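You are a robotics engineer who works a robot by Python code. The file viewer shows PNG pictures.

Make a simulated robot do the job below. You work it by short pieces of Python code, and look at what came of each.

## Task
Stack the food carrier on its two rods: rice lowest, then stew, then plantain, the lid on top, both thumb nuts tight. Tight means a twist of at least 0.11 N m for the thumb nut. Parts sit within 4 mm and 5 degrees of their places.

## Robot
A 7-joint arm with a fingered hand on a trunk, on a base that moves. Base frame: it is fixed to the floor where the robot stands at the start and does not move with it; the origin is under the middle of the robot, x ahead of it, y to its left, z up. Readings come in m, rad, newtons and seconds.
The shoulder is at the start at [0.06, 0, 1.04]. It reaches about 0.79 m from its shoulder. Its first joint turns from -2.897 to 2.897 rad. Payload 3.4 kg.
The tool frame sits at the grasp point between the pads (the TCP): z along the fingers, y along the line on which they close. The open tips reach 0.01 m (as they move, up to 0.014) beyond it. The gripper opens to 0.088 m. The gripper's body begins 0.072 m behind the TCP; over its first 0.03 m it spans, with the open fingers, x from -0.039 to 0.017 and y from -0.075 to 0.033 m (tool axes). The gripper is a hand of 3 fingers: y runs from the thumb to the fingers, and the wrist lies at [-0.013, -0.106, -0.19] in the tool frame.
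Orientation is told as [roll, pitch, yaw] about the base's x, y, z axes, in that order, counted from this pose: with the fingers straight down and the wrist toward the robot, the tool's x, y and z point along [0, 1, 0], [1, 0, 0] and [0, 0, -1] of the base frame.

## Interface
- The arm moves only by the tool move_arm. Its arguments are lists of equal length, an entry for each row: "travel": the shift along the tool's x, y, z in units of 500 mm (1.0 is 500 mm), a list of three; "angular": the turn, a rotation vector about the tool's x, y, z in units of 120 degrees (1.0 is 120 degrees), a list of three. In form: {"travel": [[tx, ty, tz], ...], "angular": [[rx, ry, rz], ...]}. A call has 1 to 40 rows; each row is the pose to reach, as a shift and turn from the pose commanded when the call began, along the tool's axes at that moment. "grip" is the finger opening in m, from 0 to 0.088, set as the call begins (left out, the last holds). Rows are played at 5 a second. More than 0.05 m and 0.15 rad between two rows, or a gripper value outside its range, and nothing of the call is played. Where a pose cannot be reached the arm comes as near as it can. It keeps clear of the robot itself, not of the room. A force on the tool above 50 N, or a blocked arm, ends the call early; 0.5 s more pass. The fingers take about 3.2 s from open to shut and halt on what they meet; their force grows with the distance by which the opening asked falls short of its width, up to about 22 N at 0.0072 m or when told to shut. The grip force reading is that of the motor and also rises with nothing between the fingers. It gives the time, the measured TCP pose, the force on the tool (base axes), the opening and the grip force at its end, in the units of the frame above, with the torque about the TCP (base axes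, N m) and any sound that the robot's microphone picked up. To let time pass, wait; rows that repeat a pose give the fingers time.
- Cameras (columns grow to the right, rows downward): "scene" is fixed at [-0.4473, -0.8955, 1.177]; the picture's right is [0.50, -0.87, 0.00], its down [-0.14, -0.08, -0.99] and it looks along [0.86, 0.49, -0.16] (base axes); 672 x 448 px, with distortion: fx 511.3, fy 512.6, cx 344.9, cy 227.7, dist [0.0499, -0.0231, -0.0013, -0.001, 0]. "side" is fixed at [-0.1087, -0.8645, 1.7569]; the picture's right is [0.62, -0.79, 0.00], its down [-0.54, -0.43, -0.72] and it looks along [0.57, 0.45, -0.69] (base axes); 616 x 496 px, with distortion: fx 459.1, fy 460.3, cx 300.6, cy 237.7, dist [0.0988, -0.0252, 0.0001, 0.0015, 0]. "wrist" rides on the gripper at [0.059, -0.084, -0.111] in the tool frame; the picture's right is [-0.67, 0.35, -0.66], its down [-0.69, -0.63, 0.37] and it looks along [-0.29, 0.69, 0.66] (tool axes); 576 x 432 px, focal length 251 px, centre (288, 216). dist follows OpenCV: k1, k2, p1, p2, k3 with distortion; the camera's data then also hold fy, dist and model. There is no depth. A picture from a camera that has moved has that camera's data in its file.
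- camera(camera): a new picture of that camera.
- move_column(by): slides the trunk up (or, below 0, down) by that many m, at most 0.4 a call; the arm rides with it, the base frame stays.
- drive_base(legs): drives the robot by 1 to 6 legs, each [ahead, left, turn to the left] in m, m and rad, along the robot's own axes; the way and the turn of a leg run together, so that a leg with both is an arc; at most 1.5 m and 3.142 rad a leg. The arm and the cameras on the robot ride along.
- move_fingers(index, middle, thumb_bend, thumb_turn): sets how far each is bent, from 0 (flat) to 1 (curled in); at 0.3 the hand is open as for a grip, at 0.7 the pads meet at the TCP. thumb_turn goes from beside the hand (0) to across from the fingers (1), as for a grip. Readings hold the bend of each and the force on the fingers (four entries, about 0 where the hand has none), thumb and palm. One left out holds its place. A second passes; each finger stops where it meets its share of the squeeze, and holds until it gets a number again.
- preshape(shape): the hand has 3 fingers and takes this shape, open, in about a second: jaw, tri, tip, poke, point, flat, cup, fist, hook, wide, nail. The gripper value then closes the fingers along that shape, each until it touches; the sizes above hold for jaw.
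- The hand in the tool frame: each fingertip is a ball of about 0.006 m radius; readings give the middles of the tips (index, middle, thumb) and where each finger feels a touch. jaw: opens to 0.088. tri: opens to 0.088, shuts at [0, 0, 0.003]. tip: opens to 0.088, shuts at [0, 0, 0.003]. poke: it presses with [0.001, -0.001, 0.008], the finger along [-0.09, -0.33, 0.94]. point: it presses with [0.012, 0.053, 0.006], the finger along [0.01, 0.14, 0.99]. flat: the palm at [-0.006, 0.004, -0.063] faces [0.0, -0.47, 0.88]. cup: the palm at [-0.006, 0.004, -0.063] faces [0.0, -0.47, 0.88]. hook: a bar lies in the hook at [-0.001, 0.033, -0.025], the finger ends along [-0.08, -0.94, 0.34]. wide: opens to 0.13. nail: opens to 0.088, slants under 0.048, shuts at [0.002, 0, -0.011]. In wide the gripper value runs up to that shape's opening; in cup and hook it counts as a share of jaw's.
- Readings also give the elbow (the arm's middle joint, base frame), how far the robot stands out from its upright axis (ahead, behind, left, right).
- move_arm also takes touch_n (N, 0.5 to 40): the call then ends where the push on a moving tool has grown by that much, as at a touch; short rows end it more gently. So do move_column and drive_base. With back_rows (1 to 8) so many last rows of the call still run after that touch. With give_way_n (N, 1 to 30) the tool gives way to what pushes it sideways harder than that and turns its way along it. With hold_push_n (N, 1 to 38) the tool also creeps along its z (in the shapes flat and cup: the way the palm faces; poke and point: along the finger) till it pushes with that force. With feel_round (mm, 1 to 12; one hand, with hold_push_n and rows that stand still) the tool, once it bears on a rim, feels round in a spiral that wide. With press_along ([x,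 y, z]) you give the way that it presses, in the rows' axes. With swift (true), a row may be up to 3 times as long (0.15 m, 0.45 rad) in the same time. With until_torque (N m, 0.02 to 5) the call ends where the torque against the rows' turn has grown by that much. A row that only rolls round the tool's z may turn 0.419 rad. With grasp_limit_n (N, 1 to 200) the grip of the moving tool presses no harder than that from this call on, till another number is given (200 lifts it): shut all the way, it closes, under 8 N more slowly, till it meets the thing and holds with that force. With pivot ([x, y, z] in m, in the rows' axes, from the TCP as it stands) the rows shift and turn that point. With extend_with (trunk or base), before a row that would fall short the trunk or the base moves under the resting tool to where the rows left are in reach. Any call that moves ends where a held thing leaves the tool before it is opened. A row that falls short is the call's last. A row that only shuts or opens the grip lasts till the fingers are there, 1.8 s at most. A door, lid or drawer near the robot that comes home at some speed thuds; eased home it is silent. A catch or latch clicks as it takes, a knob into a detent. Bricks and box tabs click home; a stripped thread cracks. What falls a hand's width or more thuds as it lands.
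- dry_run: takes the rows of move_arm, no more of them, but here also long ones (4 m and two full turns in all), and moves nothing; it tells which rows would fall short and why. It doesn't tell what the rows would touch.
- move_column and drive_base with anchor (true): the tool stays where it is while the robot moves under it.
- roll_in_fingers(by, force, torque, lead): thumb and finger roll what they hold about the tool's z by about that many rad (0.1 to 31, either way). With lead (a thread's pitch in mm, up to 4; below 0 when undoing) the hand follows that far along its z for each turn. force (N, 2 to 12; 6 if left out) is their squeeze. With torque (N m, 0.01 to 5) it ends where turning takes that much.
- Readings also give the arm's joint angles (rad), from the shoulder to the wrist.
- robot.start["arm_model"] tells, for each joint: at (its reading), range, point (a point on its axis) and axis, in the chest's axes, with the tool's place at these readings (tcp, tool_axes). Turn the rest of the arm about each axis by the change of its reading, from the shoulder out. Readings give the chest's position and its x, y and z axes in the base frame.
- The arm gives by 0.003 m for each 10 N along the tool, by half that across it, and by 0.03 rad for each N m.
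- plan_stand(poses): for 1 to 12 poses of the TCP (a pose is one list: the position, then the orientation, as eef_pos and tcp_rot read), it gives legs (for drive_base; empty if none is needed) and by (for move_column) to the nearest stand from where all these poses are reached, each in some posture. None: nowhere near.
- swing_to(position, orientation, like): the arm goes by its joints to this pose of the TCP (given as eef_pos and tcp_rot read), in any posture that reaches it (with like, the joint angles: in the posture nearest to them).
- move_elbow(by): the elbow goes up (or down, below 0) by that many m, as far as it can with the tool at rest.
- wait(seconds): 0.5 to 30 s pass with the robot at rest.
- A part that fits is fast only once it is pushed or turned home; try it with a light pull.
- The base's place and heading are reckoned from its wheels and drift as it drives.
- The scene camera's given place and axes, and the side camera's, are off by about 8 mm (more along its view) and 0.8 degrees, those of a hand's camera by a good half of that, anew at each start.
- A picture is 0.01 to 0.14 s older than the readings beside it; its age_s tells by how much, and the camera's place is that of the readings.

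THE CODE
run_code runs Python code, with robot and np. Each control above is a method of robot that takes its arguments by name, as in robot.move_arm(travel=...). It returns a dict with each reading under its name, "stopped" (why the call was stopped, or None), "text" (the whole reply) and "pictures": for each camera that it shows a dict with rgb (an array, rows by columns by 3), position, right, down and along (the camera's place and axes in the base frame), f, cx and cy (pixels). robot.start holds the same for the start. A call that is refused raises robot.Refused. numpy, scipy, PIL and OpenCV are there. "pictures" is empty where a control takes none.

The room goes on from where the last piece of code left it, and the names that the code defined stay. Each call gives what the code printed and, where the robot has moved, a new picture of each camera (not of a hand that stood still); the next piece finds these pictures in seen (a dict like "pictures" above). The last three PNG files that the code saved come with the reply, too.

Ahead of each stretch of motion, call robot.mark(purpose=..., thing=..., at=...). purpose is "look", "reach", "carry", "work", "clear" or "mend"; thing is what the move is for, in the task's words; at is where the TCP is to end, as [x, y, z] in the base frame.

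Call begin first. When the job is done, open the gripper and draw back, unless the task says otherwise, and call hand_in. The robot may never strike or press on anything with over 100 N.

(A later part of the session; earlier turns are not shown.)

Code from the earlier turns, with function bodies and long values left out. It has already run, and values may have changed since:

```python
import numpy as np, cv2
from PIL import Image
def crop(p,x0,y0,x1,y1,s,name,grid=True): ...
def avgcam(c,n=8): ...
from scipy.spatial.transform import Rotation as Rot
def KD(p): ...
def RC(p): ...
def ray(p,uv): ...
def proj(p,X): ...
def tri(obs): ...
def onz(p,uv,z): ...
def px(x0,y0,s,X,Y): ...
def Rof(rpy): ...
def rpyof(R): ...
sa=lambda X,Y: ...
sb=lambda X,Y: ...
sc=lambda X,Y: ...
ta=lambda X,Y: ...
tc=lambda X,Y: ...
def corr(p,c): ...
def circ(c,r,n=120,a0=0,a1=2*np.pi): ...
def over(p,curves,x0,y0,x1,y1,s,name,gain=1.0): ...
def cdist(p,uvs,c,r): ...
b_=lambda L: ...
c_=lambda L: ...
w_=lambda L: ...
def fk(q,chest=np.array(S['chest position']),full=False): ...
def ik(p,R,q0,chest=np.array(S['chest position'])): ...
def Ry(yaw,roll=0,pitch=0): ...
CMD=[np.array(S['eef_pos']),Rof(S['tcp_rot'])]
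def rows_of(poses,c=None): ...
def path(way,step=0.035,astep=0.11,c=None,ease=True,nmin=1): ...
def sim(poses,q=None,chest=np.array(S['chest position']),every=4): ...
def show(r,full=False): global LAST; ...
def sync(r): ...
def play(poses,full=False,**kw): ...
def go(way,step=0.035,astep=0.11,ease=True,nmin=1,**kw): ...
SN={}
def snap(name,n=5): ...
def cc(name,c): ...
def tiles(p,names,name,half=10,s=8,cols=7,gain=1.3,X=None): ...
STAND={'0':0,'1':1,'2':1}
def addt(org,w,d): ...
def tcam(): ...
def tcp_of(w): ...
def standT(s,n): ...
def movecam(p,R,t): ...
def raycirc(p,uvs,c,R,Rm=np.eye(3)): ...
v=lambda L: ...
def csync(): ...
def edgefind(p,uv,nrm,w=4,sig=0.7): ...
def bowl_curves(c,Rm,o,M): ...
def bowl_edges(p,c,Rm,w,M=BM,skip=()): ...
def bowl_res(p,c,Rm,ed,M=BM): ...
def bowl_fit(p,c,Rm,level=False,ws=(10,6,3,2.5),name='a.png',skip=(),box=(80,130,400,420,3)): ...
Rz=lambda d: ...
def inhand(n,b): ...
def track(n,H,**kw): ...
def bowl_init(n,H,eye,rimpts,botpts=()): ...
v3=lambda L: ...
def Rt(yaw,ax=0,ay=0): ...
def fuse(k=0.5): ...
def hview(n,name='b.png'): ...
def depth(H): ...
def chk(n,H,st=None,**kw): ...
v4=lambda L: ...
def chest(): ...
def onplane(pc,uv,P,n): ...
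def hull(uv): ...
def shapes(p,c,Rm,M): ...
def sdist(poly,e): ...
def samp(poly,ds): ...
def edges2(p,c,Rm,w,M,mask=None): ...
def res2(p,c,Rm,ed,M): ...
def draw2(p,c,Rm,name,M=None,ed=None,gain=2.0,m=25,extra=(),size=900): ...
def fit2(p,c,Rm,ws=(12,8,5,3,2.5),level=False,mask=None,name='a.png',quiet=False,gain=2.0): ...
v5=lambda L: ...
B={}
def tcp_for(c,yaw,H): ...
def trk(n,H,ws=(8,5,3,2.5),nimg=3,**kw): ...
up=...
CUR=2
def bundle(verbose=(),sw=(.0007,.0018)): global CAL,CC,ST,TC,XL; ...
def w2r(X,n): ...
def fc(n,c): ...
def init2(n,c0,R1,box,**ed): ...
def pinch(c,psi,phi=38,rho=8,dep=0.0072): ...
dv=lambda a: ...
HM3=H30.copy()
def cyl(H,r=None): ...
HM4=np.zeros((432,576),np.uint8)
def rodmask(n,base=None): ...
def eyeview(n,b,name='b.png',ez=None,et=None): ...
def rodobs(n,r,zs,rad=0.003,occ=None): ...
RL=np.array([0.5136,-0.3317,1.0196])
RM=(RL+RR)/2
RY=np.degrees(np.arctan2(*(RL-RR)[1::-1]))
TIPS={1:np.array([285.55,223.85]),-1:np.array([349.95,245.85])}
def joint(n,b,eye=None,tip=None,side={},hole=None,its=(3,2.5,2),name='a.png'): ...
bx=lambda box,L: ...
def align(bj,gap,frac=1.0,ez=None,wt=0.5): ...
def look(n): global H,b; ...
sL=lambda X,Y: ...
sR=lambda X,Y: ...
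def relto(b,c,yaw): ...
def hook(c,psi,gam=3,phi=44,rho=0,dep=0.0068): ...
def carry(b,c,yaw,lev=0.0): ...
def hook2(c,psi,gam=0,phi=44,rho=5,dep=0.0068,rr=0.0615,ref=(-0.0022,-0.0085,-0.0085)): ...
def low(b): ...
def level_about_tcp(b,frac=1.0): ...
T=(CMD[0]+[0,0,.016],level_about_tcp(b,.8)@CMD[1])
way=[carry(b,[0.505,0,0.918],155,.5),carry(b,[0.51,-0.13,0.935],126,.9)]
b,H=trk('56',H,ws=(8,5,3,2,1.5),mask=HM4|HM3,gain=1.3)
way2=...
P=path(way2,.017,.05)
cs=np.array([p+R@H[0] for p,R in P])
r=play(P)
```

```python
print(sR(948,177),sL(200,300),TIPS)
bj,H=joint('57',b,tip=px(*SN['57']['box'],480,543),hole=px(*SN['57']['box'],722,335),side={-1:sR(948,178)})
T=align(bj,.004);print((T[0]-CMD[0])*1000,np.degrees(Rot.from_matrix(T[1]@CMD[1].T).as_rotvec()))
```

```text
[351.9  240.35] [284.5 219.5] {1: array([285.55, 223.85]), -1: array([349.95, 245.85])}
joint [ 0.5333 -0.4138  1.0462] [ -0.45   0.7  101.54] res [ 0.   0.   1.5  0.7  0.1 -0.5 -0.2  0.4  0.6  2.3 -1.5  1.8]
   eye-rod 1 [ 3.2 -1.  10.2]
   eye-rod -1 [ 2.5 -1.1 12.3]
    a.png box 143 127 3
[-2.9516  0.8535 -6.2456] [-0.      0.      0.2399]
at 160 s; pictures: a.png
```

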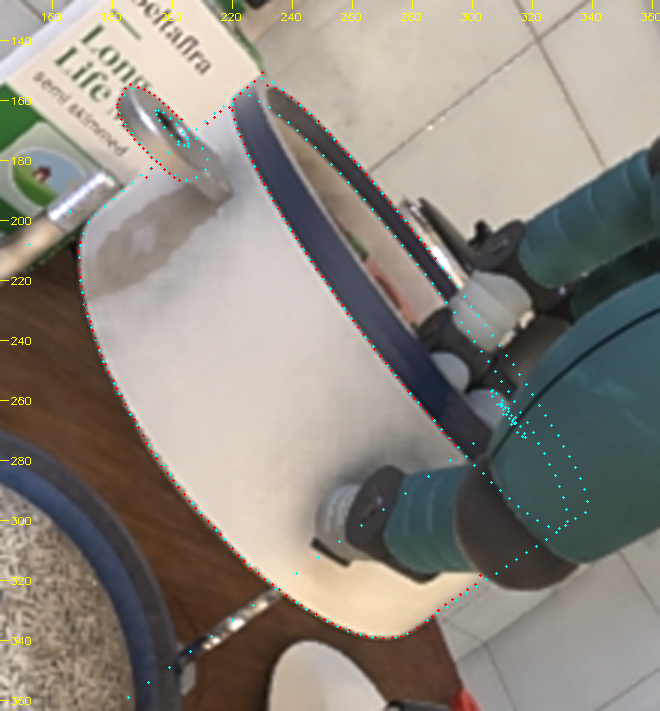

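```python
robot.mark(purpose='carry',thing='stew',at=T[0].tolist())
r=go([T],step=.003,nmin=3)
look('58')
```

```text
t 160.9 stop None pos [0.481, -0.3985, 1.0293] rot [ -6.19 -36.67 -17.36] F [-1.4, -1.0, -4.6] T [0.05, 0.17, -0.03] w 0.0093 13.3 ff [7.6, 6.0, 0.0, 0.0, 13.5, 0.0]
   cmd [ 0.4797 -0.3967  1.0295] [ -6.35 -36.84 -17.06] q [2.133, -0.337, 1.689, 2.239, -0.3, -0.476, 0.487]
bowl [ 0.5303 -0.4138  1.0401] rpy [ -0.41   0.42 101.61] med 0.1 eyes [ 0.5137 -0.3326  1.0279] [ 0.5471 -0.4952  1.0291]
   moved in hand (bowl axes) mm [-0.2  0.1 -0.2] deg [ 0.05 -0.12  0.11] depth [ 7.6  5.6 29.1]
   tips s,r,z [[6.7, 61.7, -7.6], [-5.8, 63.1, -5.6], [0.0, 71.4, -29.1]] tool x [ 0.08  0.99 -0.09] y [ 0.81 -0.01  0.59] [7.6, 6.0, 0.0, 0.0, 13.5, 0.0]
(np.int64(148), np.int64(133), 12)
   eye-rod 1 [ 0.1 -0.9  4.5]
   eye-rod -1 [-0.4 -1.   5.7]
at 161 s; pictures: scene, wrist, side, a.png, b.png, c.png
```

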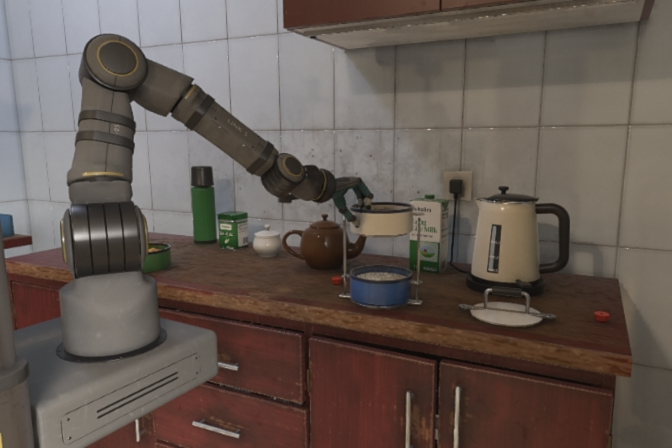

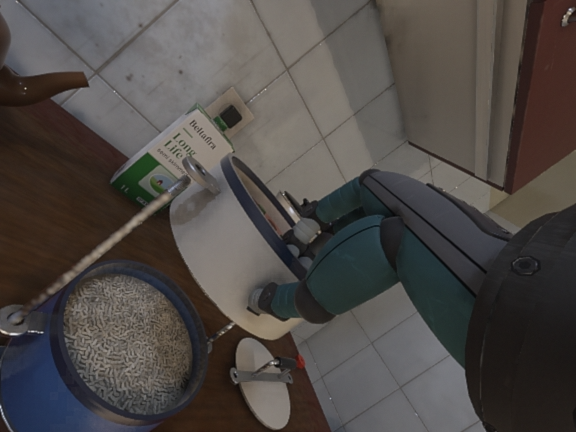

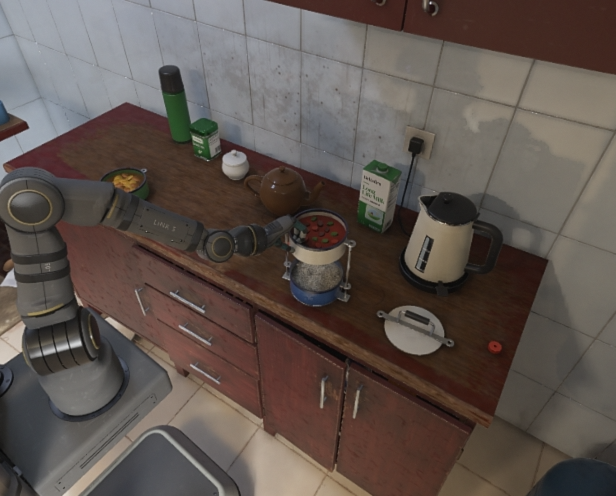

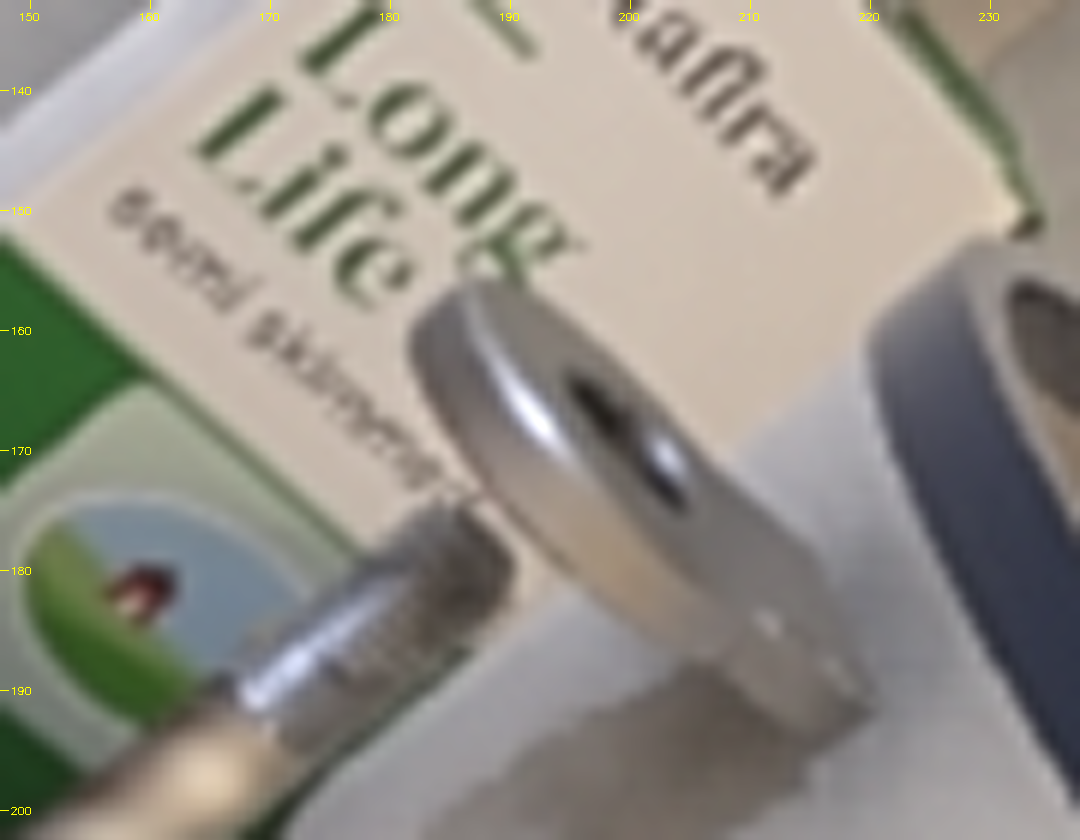

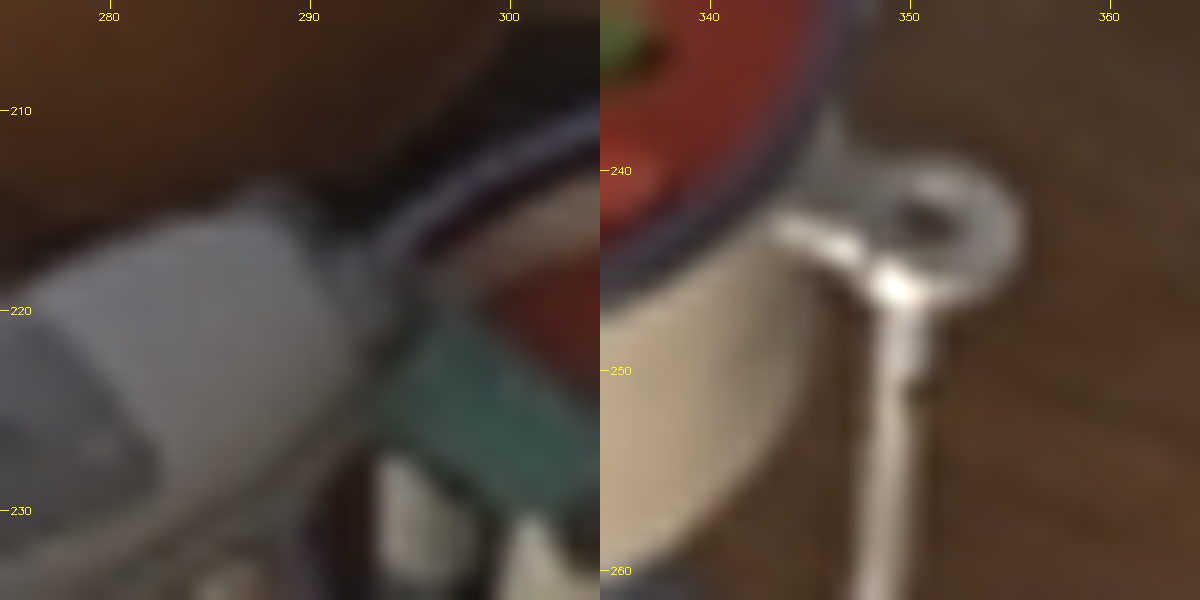

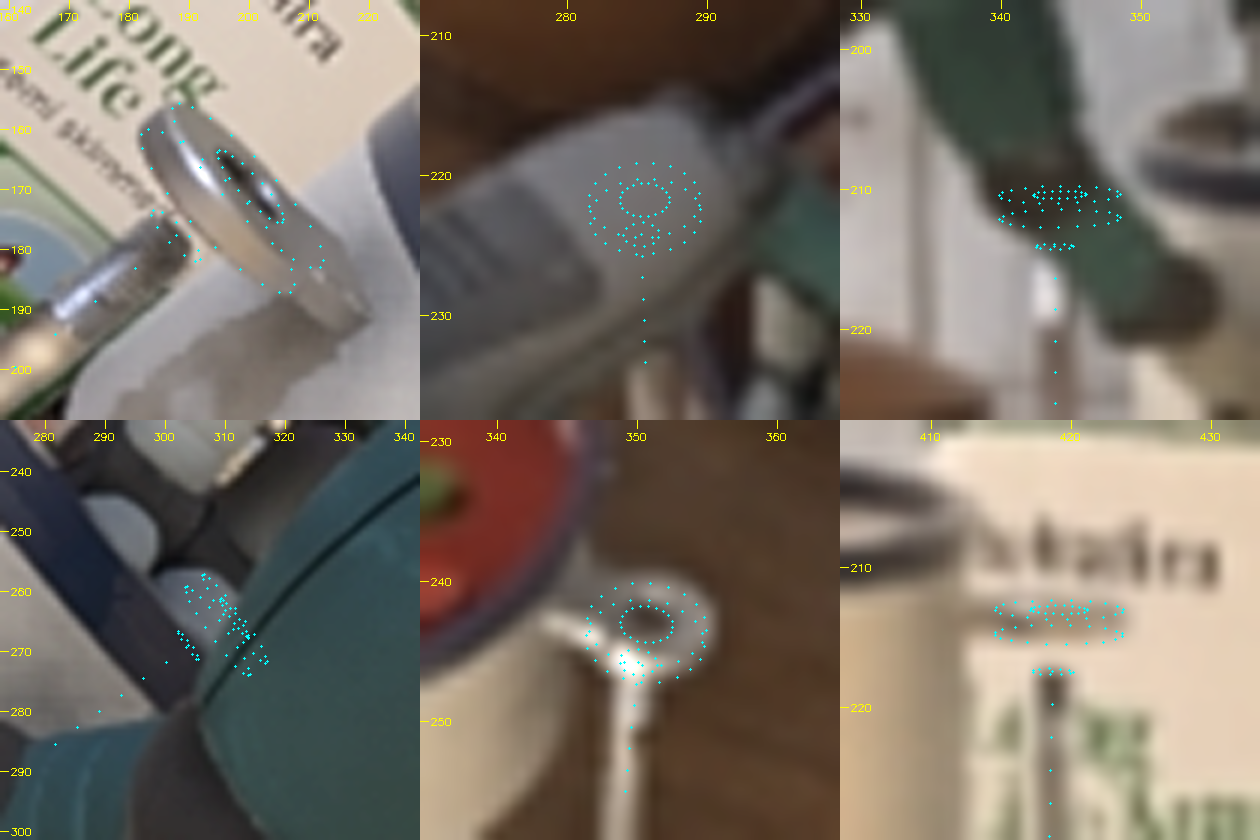

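```python
bj,H=joint('58',b,tip=px(*SN['58']['box'],478,540),hole=px(*SN['58']['box'],630,440),side={-1:sR(926,229)},name=None)
T=align(bj,.002);print((T[0]-CMD[0])*1000,np.degrees(Rot.from_matrix(T[1]@CMD[1].T).as_rotvec()))
```

```text
joint [ 0.5308 -0.4141  1.0403] [ -0.4    0.52 101.59] res [ 0.1  0.1  0.7  0.7  0.2 -0.5 -0.1  0.5  0.5  0.9 -0.3  2. ]
   eye-rod 1 [ 0.6 -1.2  4.6]
   eye-rod -1 [ 0.1 -1.3  6.1]
[-0.3912  1.0549 -2.5578] [-0.      0.      0.1942]
at 161 s; pictures: none, as the robot has not moved
```

```python
T=(T[0]+[0,.0002,0],T[1])
P=path([T],.002,nmin=2)+[up(T,-.0015*k) for k in (1,2,3,4)]+[up(T,-.006-.0025*k) for k in (1,2,3,4)]
robot.mark(purpose='carry',thing='stew',at=P[-1][0].tolist())
r=play(P,touch_n=2.5)
look('59')
```

```text
t 163.7 stop None pos [0.4795, -0.3957, 1.0114] rot [ -6.13 -37.07 -16.9 ] F [0.3, -0.3, -3.7] T [0.04, 0.24, 0.01] w 0.0093 13.7 ff [7.9, 5.8, 0.1, 0.0, 13.6, 0.1]
   cmd [ 0.4794 -0.3954  1.0109] [ -6.35 -36.84 -16.87] q [2.215, -0.393, 1.772, 2.265, -0.281, -0.555, 0.51]
bowl [ 0.5304 -0.4108  1.0216] rpy [ -0.76   0.45 101.53] med 0.13 eyes [ 0.514  -0.3295  1.0093] [ 0.5472 -0.4922  1.0106]
   moved in hand (bowl axes) mm [-0.6  0.2 -0. ] deg [-0.12 -0.17 -0.53] depth [ 7.6  5.6 29.1]
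   tips s,r,z [[6.8, 61.8, -7.6], [-5.7, 63.1, -5.6], [0.0, 71.5, -29.1]] tool x [ 0.07  0.99 -0.09] y [ 0.81 -0.    0.59] [7.9, 5.8, 0.1, 0.0, 13.6, 0.1]
(np.int64(178), np.int64(116), 12)
   eye-rod 1 [  0.4   2.2 -14. ]
   eye-rod -1 [ -0.3   2.  -12.8]
at 164 s; pictures: scene, wrist, side, a.png, b.png, c.png
```

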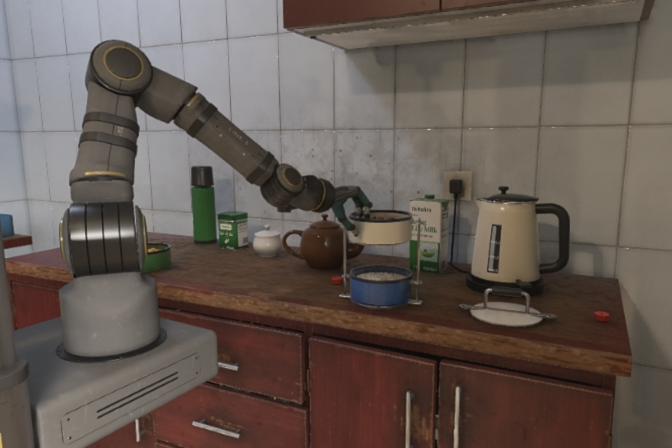

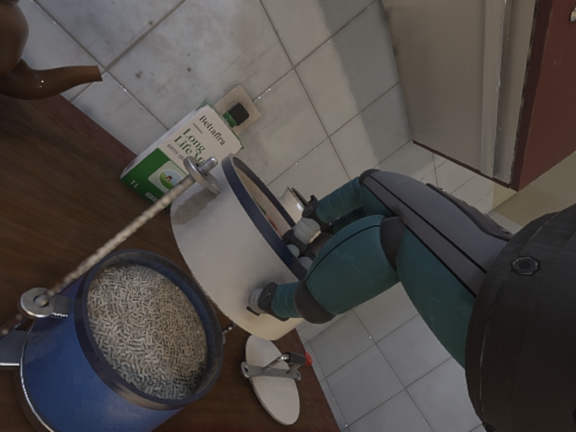

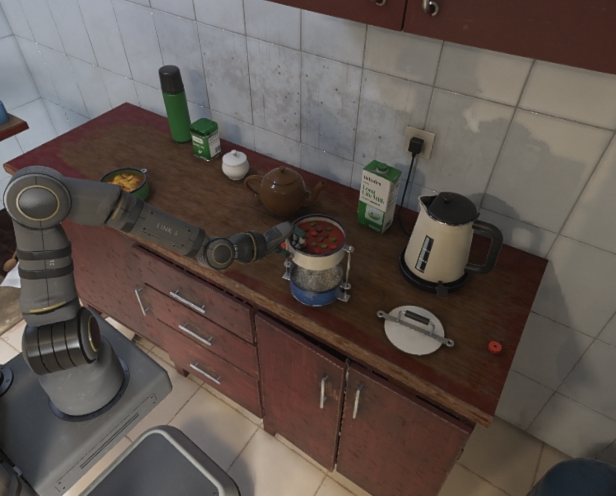

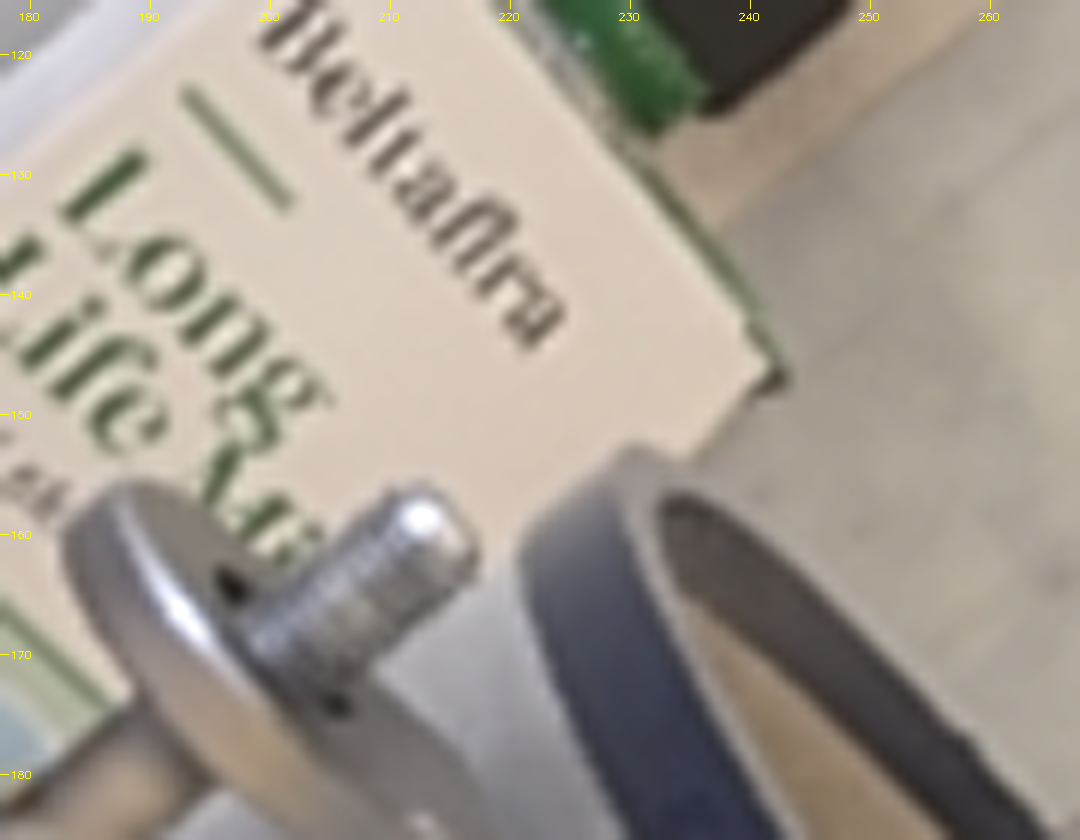

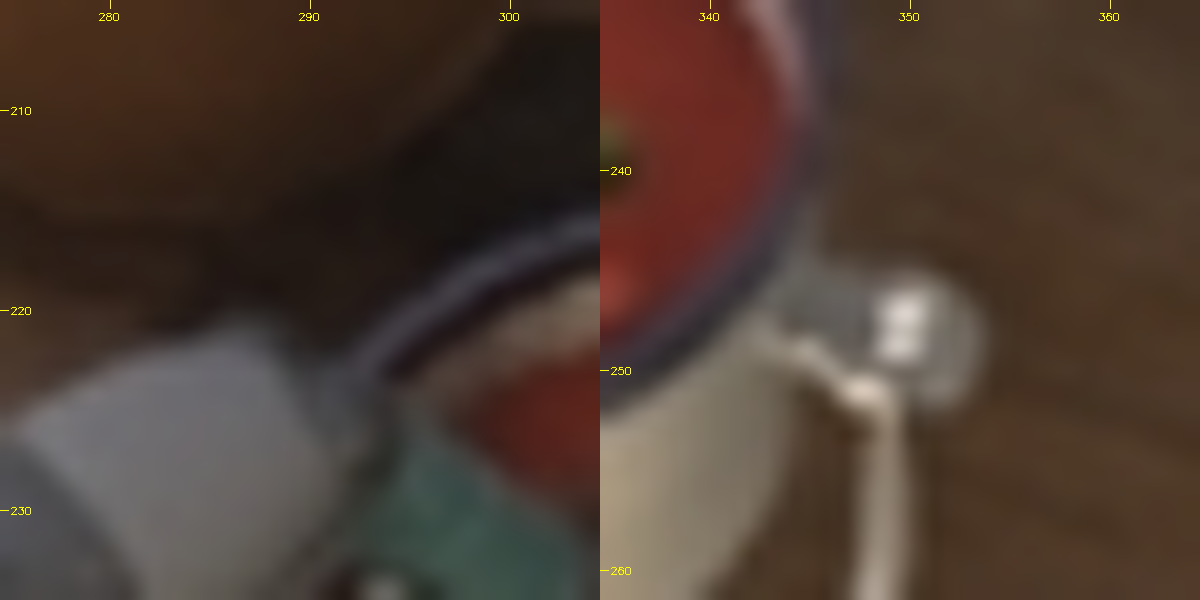

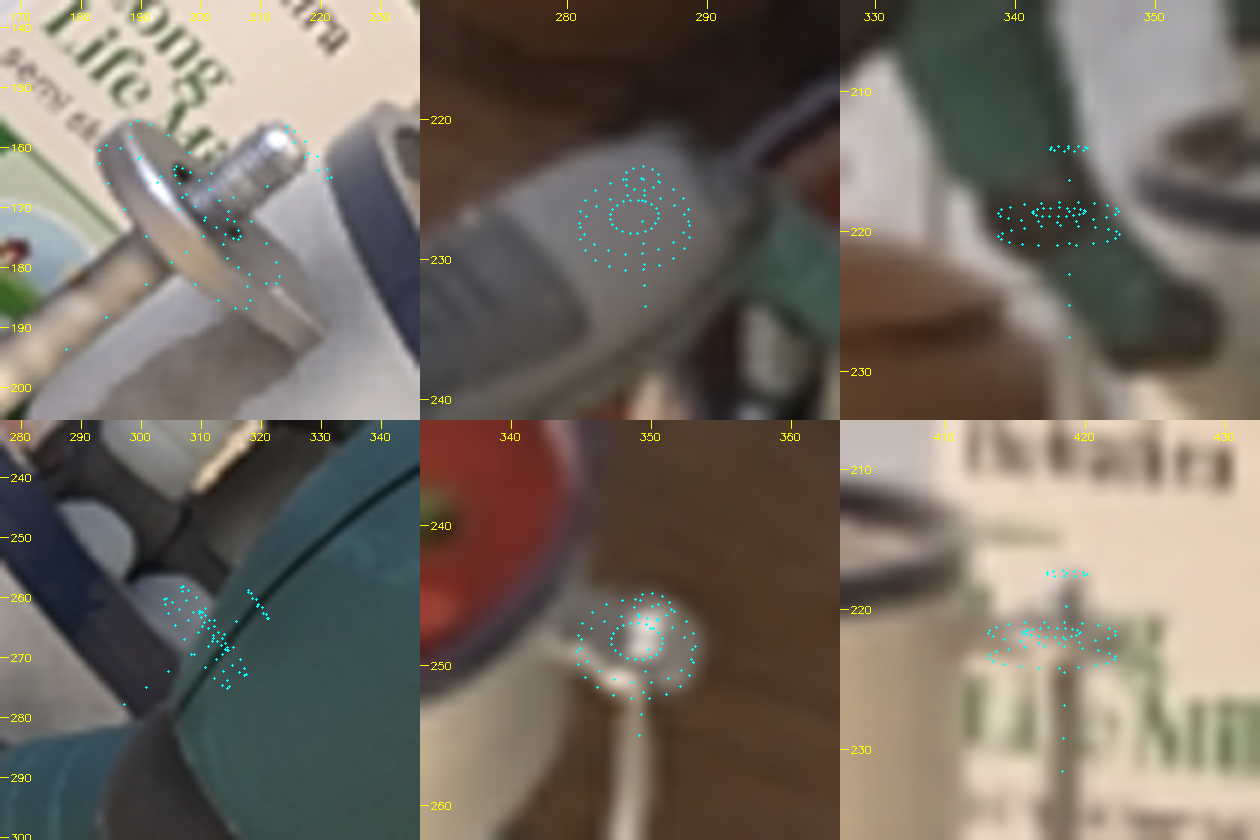

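```python
dz=b[0][2]-0.9445
T1=up(CMD,-(dz-.008));T1=(T1[0]+[0,-.0004,0],T1[1])
P=path([T1],.005)+[up(T1,-.0015*k) for k in range(1,7)]
robot.mark(purpose='carry',thing='stew',at=P[-1][0].tolist())
r=play(P,touch_n=3.5);print(r.get('sound'))
snap('60',5);STAND['60']=CUR
b,H=trk('60',H,ws=(6,4,2.5,2),mask=rodmask('60'),gain=1.6);cyl(H)
def stackview(n,name='b.png'):
    Image.fromarray(np.hstack([crop(np.clip(SN[n]['scene']['rgb']*1.4,0,255),325,190,440,315,6,None),crop(np.clip(SN[n]['side']['rgb']*1.4,0,255),265,190,370,315,6,None)])).save(name)
stackview('60')
```

```text
t 168.9 stop stopped in row 22: the force on the tool changed by as much as was asked; the commanded pose now lies on the row's line, as far along as the tool got pos [0.4808, -0.3961, 0.9348] rot [ -6.3  -36.61 -16.96] F [0.0, -0.8, -1.5] T [0.07, 0.29, -0.02] w 0.0093 15.2 ff [9.3, 6.2, 0.0, 0.0, 13.9, 0.1]
   cmd [ 0.4808 -0.3961  0.9348] [ -6.3  -36.61 -16.96] q [2.45, -0.679, 2.028, 2.283, -0.15, -0.789, 0.607]
None
bowl [ 0.53   -0.412   0.9465] rpy [ -0.99   0.83 100.42] med 0.1 eyes [ 0.5152 -0.3305  0.9337] [ 0.5452 -0.4937  0.9361]
    a.png box 145 127 3
   moved in hand (bowl axes) mm [0.1 0.  1. ] deg [-0.48  0.56 -1.06] depth [ 6.   5.8 29.2]
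   tips s,r,z [[7.4, 62.2, -6.0], [-5.8, 63.2, -5.8], [0.0, 71.8, -29.2]] tool x [ 0.07  0.99 -0.09] y [ 0.82 -0.    0.58] [9.3, 6.2, 0.0, 0.0, 13.9, 0.1]
at 169 s; pictures: scene, wrist, side, a.png, b.png
```

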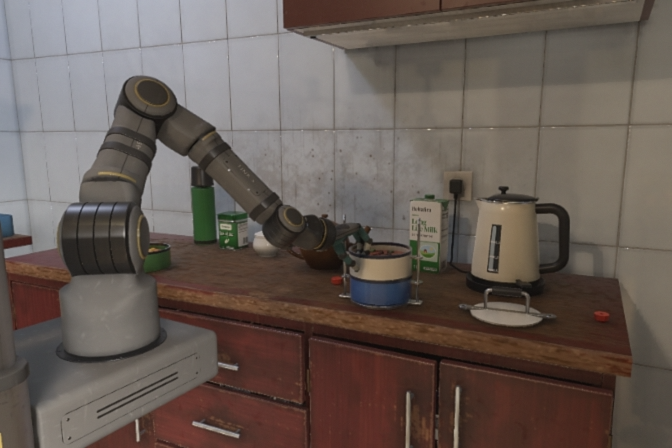

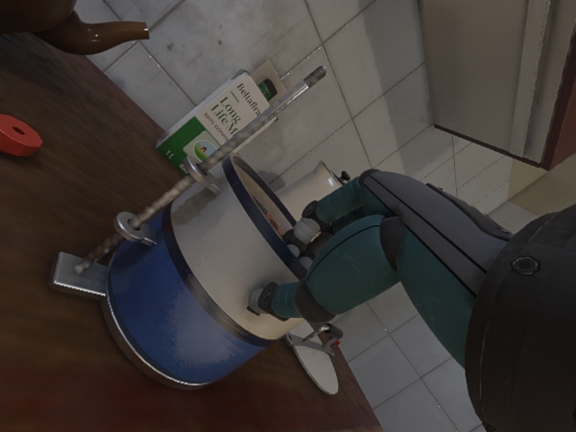

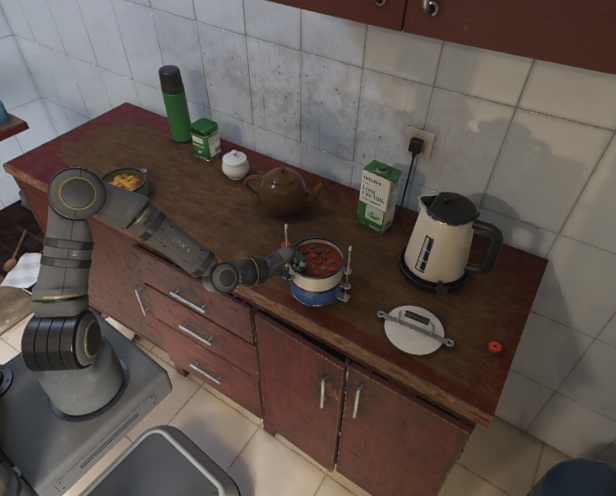

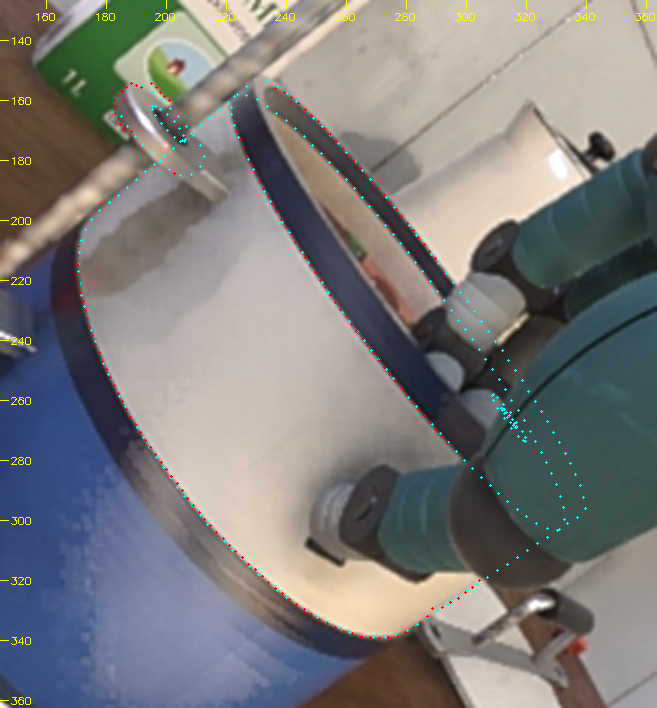

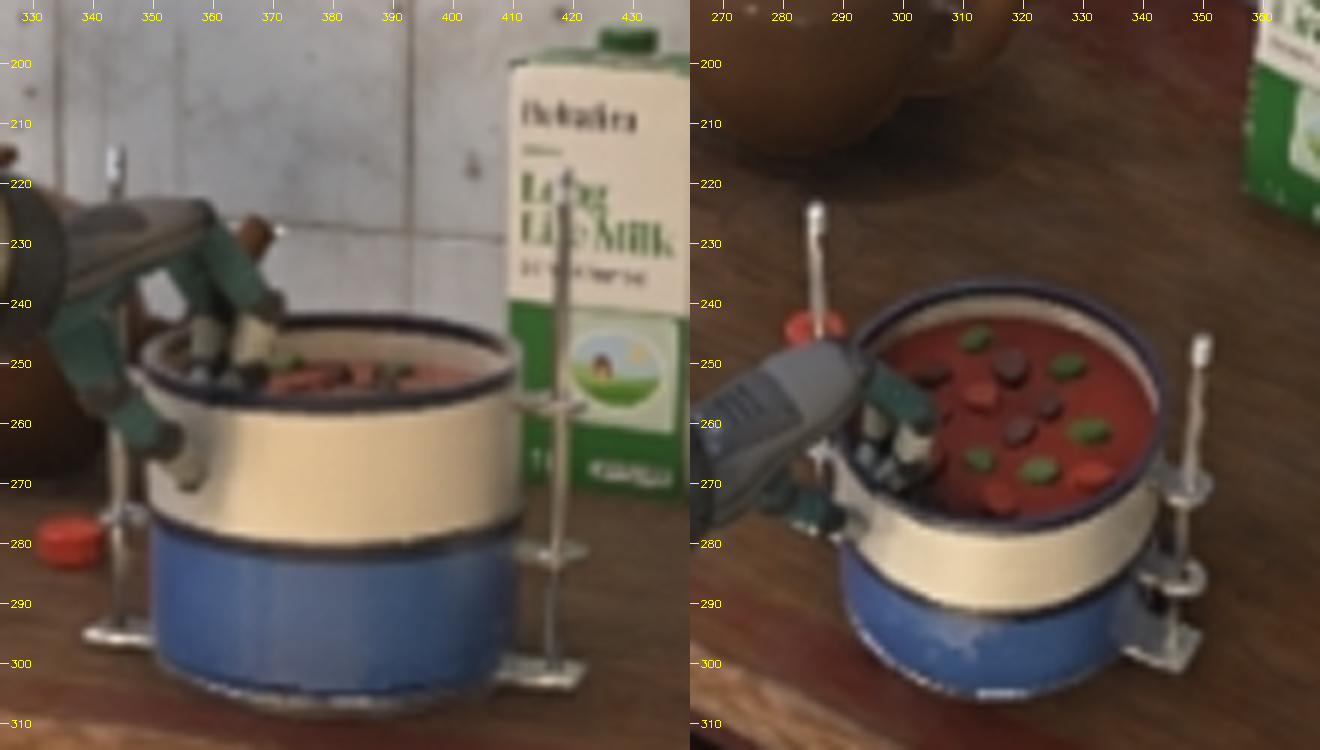

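```python
HS=inhand('58',B['58'])
cP=np.array([0.472,0.287,0.886])
for yv in (186,180,174):
    T=tcp_for(cP,yv,HS); print(yv,T[0],np.degrees(rpyof(T[1])).round(1))
    Ta=(T[0]+dv(yv-119)*.004+[0,0,.026],T[1])
    way=[(CMD[0]+dv(-17)*.002+[0,0,.028],CMD[1]),([0.465,-0.33,0.985],Rz(12)@CMD[1]),([0.45,-0.05,0.97],Rz(45)@CMD[1]),(Ta[0]+[0,-.02,.018],Ta[1]),Ta]
    P=path(way,.04,.11);print(len(P),robot.dry_run(**rows_of(P+[T]))['text'])
    try: print(sim(P+[T],chest=chest()))
    except Exception as e: print(e)
```

```text
186 [0.4519 0.2402 0.8758] [ -6.1 -36.1  67. ]
20 every row is in reach
fingertips at the last pose, as now bent (base frame): [[0.442, 0.232, 0.879], [0.453, 0.227, 0.88], [0.444, 0.221, 0.857]]
0 [ 0.482  -0.3965  0.9477] [ 2.43 -0.63  1.99  2.28 -0.18 -0.75  0.6 ] 0.0 elbow [ 0.16 -0.14  1.24]
4 [ 0.4607 -0.286   0.9844] [ 1.9  -0.28  1.65  2.46 -0.37 -0.72  0.42] 0.0 elbow [ 0.07 -0.16  1.29]
8 [ 0.4514 -0.1313  0.9764] [ 1.57 -0.32  1.68  2.48 -0.29 -0.73  0.41] 0.0 elbow [ 0.04 -0.14  1.29]
12 [0.4506 0.0234 0.9631] [ 1.67 -0.51  2.04  2.26 -0.37 -0.78  0.58] 0.0 elbow [ 0.06 -0.09  1.26]
16 [0.4532 0.1761 0.9361] [ 1.86 -0.81  2.3   1.81 -0.57 -0.84  0.81] 0.0 elbow [ 0.09 -0.04  1.2 ]
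20 [0.4519 0.2402 0.8758] [ 1.95 -1.07  2.41  1.51 -0.54 -0.87  0.84] 0.0 elbow [ 0.12 -0.01  1.14]
[ 1.9466 -1.0663  2.4142  1.5138 -0.5358 -0.8735  0.8358]
180 [0.4472 0.2425 0.8758] [ -6.1 -36.1  61. ]
20 every row is in reach
fingertips at the last pose, as now bent (base frame): [[0.437, 0.236, 0.879], [0.447, 0.229, 0.88], [0.437, 0.225, 0.857]]
0 [ 0.482  -0.3966  0.9477] [ 2.43 -0.63  1.99  2.28 -0.18 -0.75  0.6 ] 0.0 elbow [ 0.16 -0.14  1.24]
4 [ 0.4607 -0.2856  0.9844] [ 1.9  -0.28  1.65  2.46 -0.37 -0.72  0.42] 0.0 elbow [ 0.07 -0.16  1.29]
8 [ 0.4516 -0.1304  0.9763] [ 1.57 -0.32  1.68  2.48 -0.29 -0.73  0.41] 0.0 elbow [ 0.04 -0.14  1.29]
12 [0.4496 0.0247 0.963 ] [ 1.64 -0.51  2.03  2.26 -0.32 -0.75  0.56] 0.0 elbow [ 0.05 -0.09  1.26]
16 [0.4491 0.178  0.9361] [ 1.79 -0.79  2.3   1.84 -0.45 -0.76  0.76] 0.0 elbow [ 0.08 -0.03  1.21]
20 [0.4472 0.2425 0.8758] [ 1.87 -1.05  2.4   1.57 -0.39 -0.78  0.78] 0.0 elbow [ 0.1  -0.    1.15]
[ 1.8698 -1.0457  2.4041  1.5698 -0.3933 -0.7786  0.7755]
174 [0.4426 0.2454 0.8758] [ -6.1 -36.1  55. ]
20 every row is in reach
fingertips at the last pose, as now bent (base frame): [[0.431, 0.24, 0.879], [0.441, 0.232, 0.88], [0.43, 0.229, 0.857]]
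0 [ 0.482  -0.3966  0.9478] [ 2.43 -0.63  1.99  2.28 -0.18 -0.75  0.6 ] 0.0 elbow [ 0.16 -0.14  1.24]
4 [ 0.4608 -0.285   0.9844] [ 1.9  -0.28  1.65  2.46 -0.37 -0.72  0.42] 0.0 elbow [ 0.07 -0.16  1.29]
8 [ 0.4524 -0.1292  0.9762] [ 1.58 -0.32  1.69  2.48 -0.29 -0.73  0.41] 0.0 elbow [ 0.05 -0.14  1.29]
12 [0.448  0.0265 0.9629] [ 1.61 -0.51  2.02  2.27 -0.26 -0.72  0.54] 0.0 elbow [ 0.05 -0.08  1.26]
16 [0.4452 0.1803 0.9361] [ 1.72 -0.78  2.28  1.86 -0.31 -0.67  0.69] 0.0 elbow [ 0.07 -0.03  1.21]
20 [0.4426 0.2454 0.8758] [ 1.79 -1.04  2.39  1.6  -0.23 -0.68  0.71] 0.0 elbow [0.09 0.   1.15]
[ 1.7914 -1.04    2.3868  1.6022 -0.2288 -0.6809  0.7073]
at 169 s; pictures: scene, wrist, side
```

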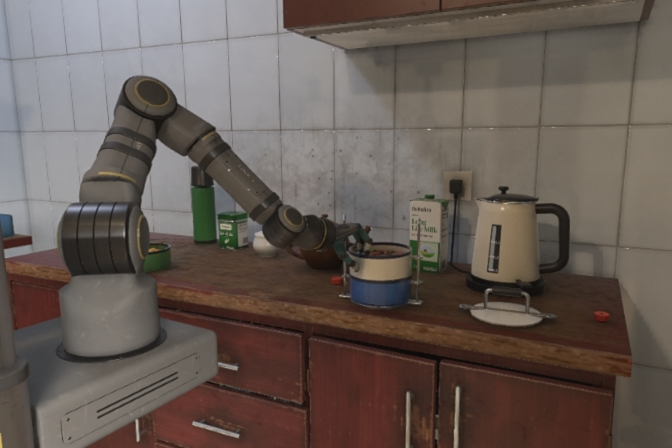

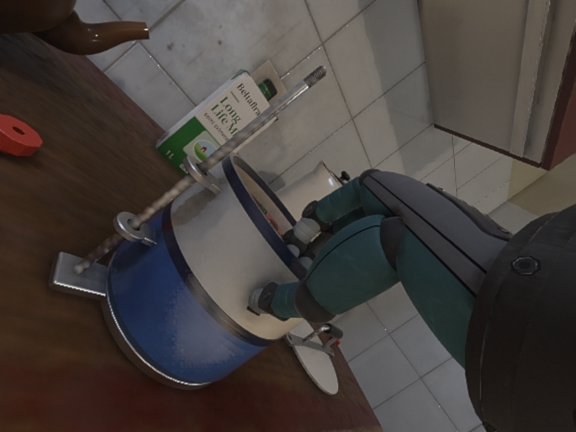

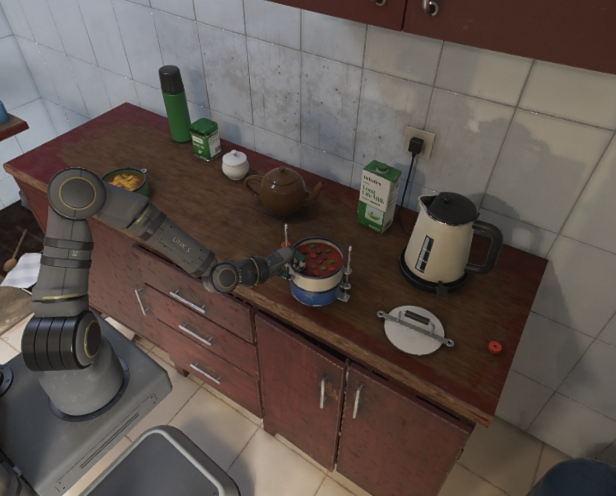

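```python
robot.mark(purpose='clear',thing='stew',at=(CMD[0]+[0,0,.028]).tolist())
r=robot.move_fingers(index=0.765,middle=0.76,thumb_bend=0.40);show(r);print(r['fingertips'],r['bend'])
snap('61',4);STAND['61']=CUR
b,H=trk('61',H,ws=(6,4,2.5,2),mask=rodmask('61',HM3),name=None);cyl(H)
T=hook2(cP,64,gam=3,phi=38,rho=5,dep=.0066)
Ta=(T[0]+dv(64)*.003+[0,0,.026],T[1])
way=[(CMD[0]+dv(-17)*.003+[0,0,.012],CMD[1]),(CMD[0]+dv(-17)*.002+[0,0,.030],CMD[1]),([0.463,-0.33,0.988],Rz(12)@CMD[1]),([0.45,-0.05,0.97],Rz(45)@CMD[1]),(Ta[0]+[0,-.02,.018],Ta[1]),Ta]
assert max(r['finger forces'])<4
robot.mark(purpose='reach',thing='plantain',at=T[0].tolist())
r=go(way,step=.035,astep=.11)
b,H=trk('62',(CMD[1].T@(cP-CMD[0]),CMD[1].T@Rz(186)),ws=(12,8,5,3,2.5),mask=HM3,gain=1.6,level=True);cyl(H)
stackview('62')
```

```text
t 170.2 stop None pos [0.4821, -0.3967, 0.9373] rot [ -6.25 -37.18 -17.02] F [2.3, 0.2, 4.3] T [0.01, 0.03, 0.0] w 0.0221 2.1 ff [4.9, 0.1, 0.1, 0.0, 0.1, 0.1]
   cmd [ 0.4808 -0.3961  0.9348] [ -6.3  -36.61 -16.96] q [2.45, -0.682, 2.028, 2.281, -0.141, -0.799, 0.606]
[[0.0041, -0.0067, -0.0071], [-0.0086, -0.0039, -0.0063], [-0.0033, -0.0417, 0.002]] [0.77, 0.76, 0.4, 1.0]
bowl [ 0.531  -0.4126  0.9449] rpy [  0.01   0.04 101.33] med 0.11 eyes [ 0.5147 -0.3312  0.9333] [ 0.5473 -0.4939  0.9334]
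   moved in hand (bowl axes) mm [-0.5 -1.1 -4. ] deg [ 1.68 -0.95  0.92] depth [ 7.1  4.9 34.9]
   tips s,r,z [[8.3, 61.6, -7.1], [-5.8, 59.9, -4.9], [0.0, 84.3, -34.9]] tool x [ 0.1   0.99 -0.08] y [ 0.79 -0.03  0.61] [4.9, 0.1, 0.1, 0.0, 0.1, 0.1]
Traceback (most recent call last):
  File "code97", line 8, in <module>
    assert max(r['finger forces'])<4
           ^^^^^^^^^^^^^^^^^^^^^^^^^
AssertionError
at 170 s; pictures: scene, wrist, side
```

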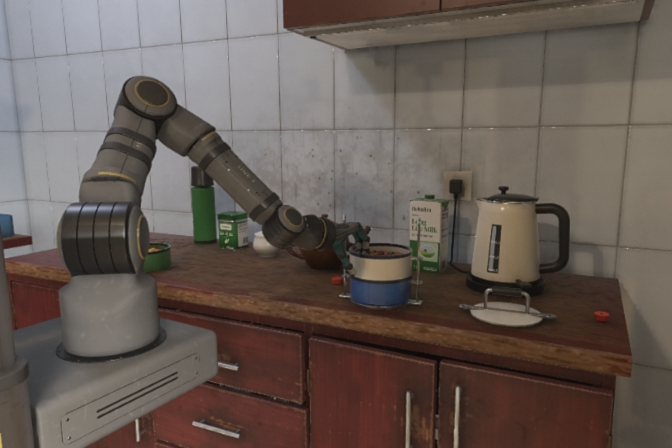

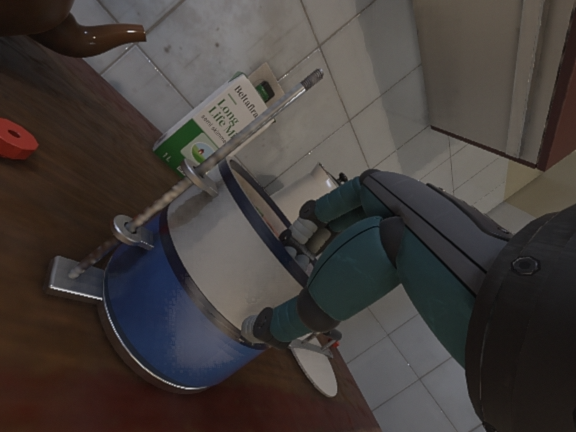

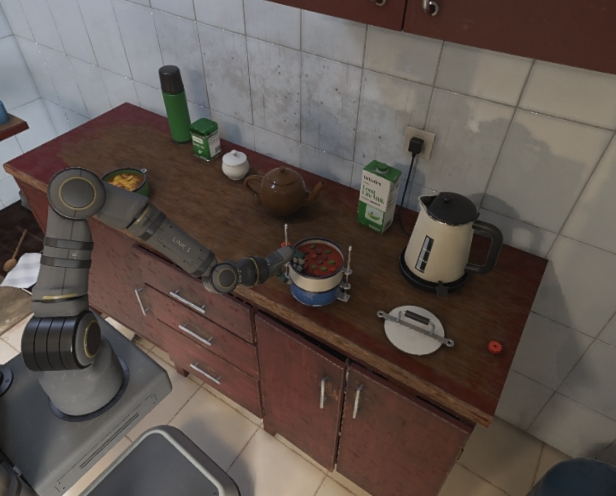

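```python
way=[(CMD[0]+dv(-17)*.006+[0,0,.009],CMD[1]),(CMD[0]+dv(-17)*.005+[0,0,.032],CMD[1]),([0.463,-0.33,0.990],Rz(12)@CMD[1]),([0.45,-0.05,0.97],Rz(45)@CMD[1]),(Ta[0]+[0,-.02,.018],Ta[1]),Ta]
robot.mark(purpose='reach',thing='plantain',at=T[0].tolist())
r=play([(CMD[0]+dv(-17)*.004+[0,0,.004],CMD[1])]+path(way,.035,.11))
b,H=trk('62',(CMD[1].T@(cP-CMD[0]),CMD[1].T@Rz(186)),ws=(12,8,5,3,2.5),mask=HM3,gain=1.6,level=True);cyl(H)
stackview('62')
```

```text
t 175.6 stop None pos [0.4518, 0.2469, 0.904] rot [ -6.65 -38.1   68.07] F [-0.4, -0.1, -0.4] T [0.03, -0.01, -0.02] w 0.0209 0.1 ff [0.1, 0.1, 0.0, 0.0, 0.0, 0.0]
   cmd [0.4527 0.2447 0.9038] [ -6.35 -38.09  67.92] q [1.819, -1.134, 2.204, 1.517, -0.485, -0.948, 0.993]
bowl [0.4717 0.2909 0.885 ] rpy [   0.      0.   -174.87] med 0.19 eyes [0.389  0.2834 0.8734] [0.5543 0.2983 0.8734]
    a.png box 107 153 3
   moved in hand (bowl axes) mm [-0.5 -4.2 -1. ] deg [-0.1  -0.19 -1.01] depth [-18.5 -22.1   8.4]
   tips s,r,z [[8.4, 56.3, 18.5], [-6.6, 58.4, 22.1], [0.0, 80.7, -8.4]] tool x [ 0.1   0.99 -0.09] y [ 0.79 -0.02  0.62] [0.1, 0.1, 0.0, 0.0, 0.0, 0.0]
at 176 s; pictures: scene, wrist, side, a.png, b.png
```

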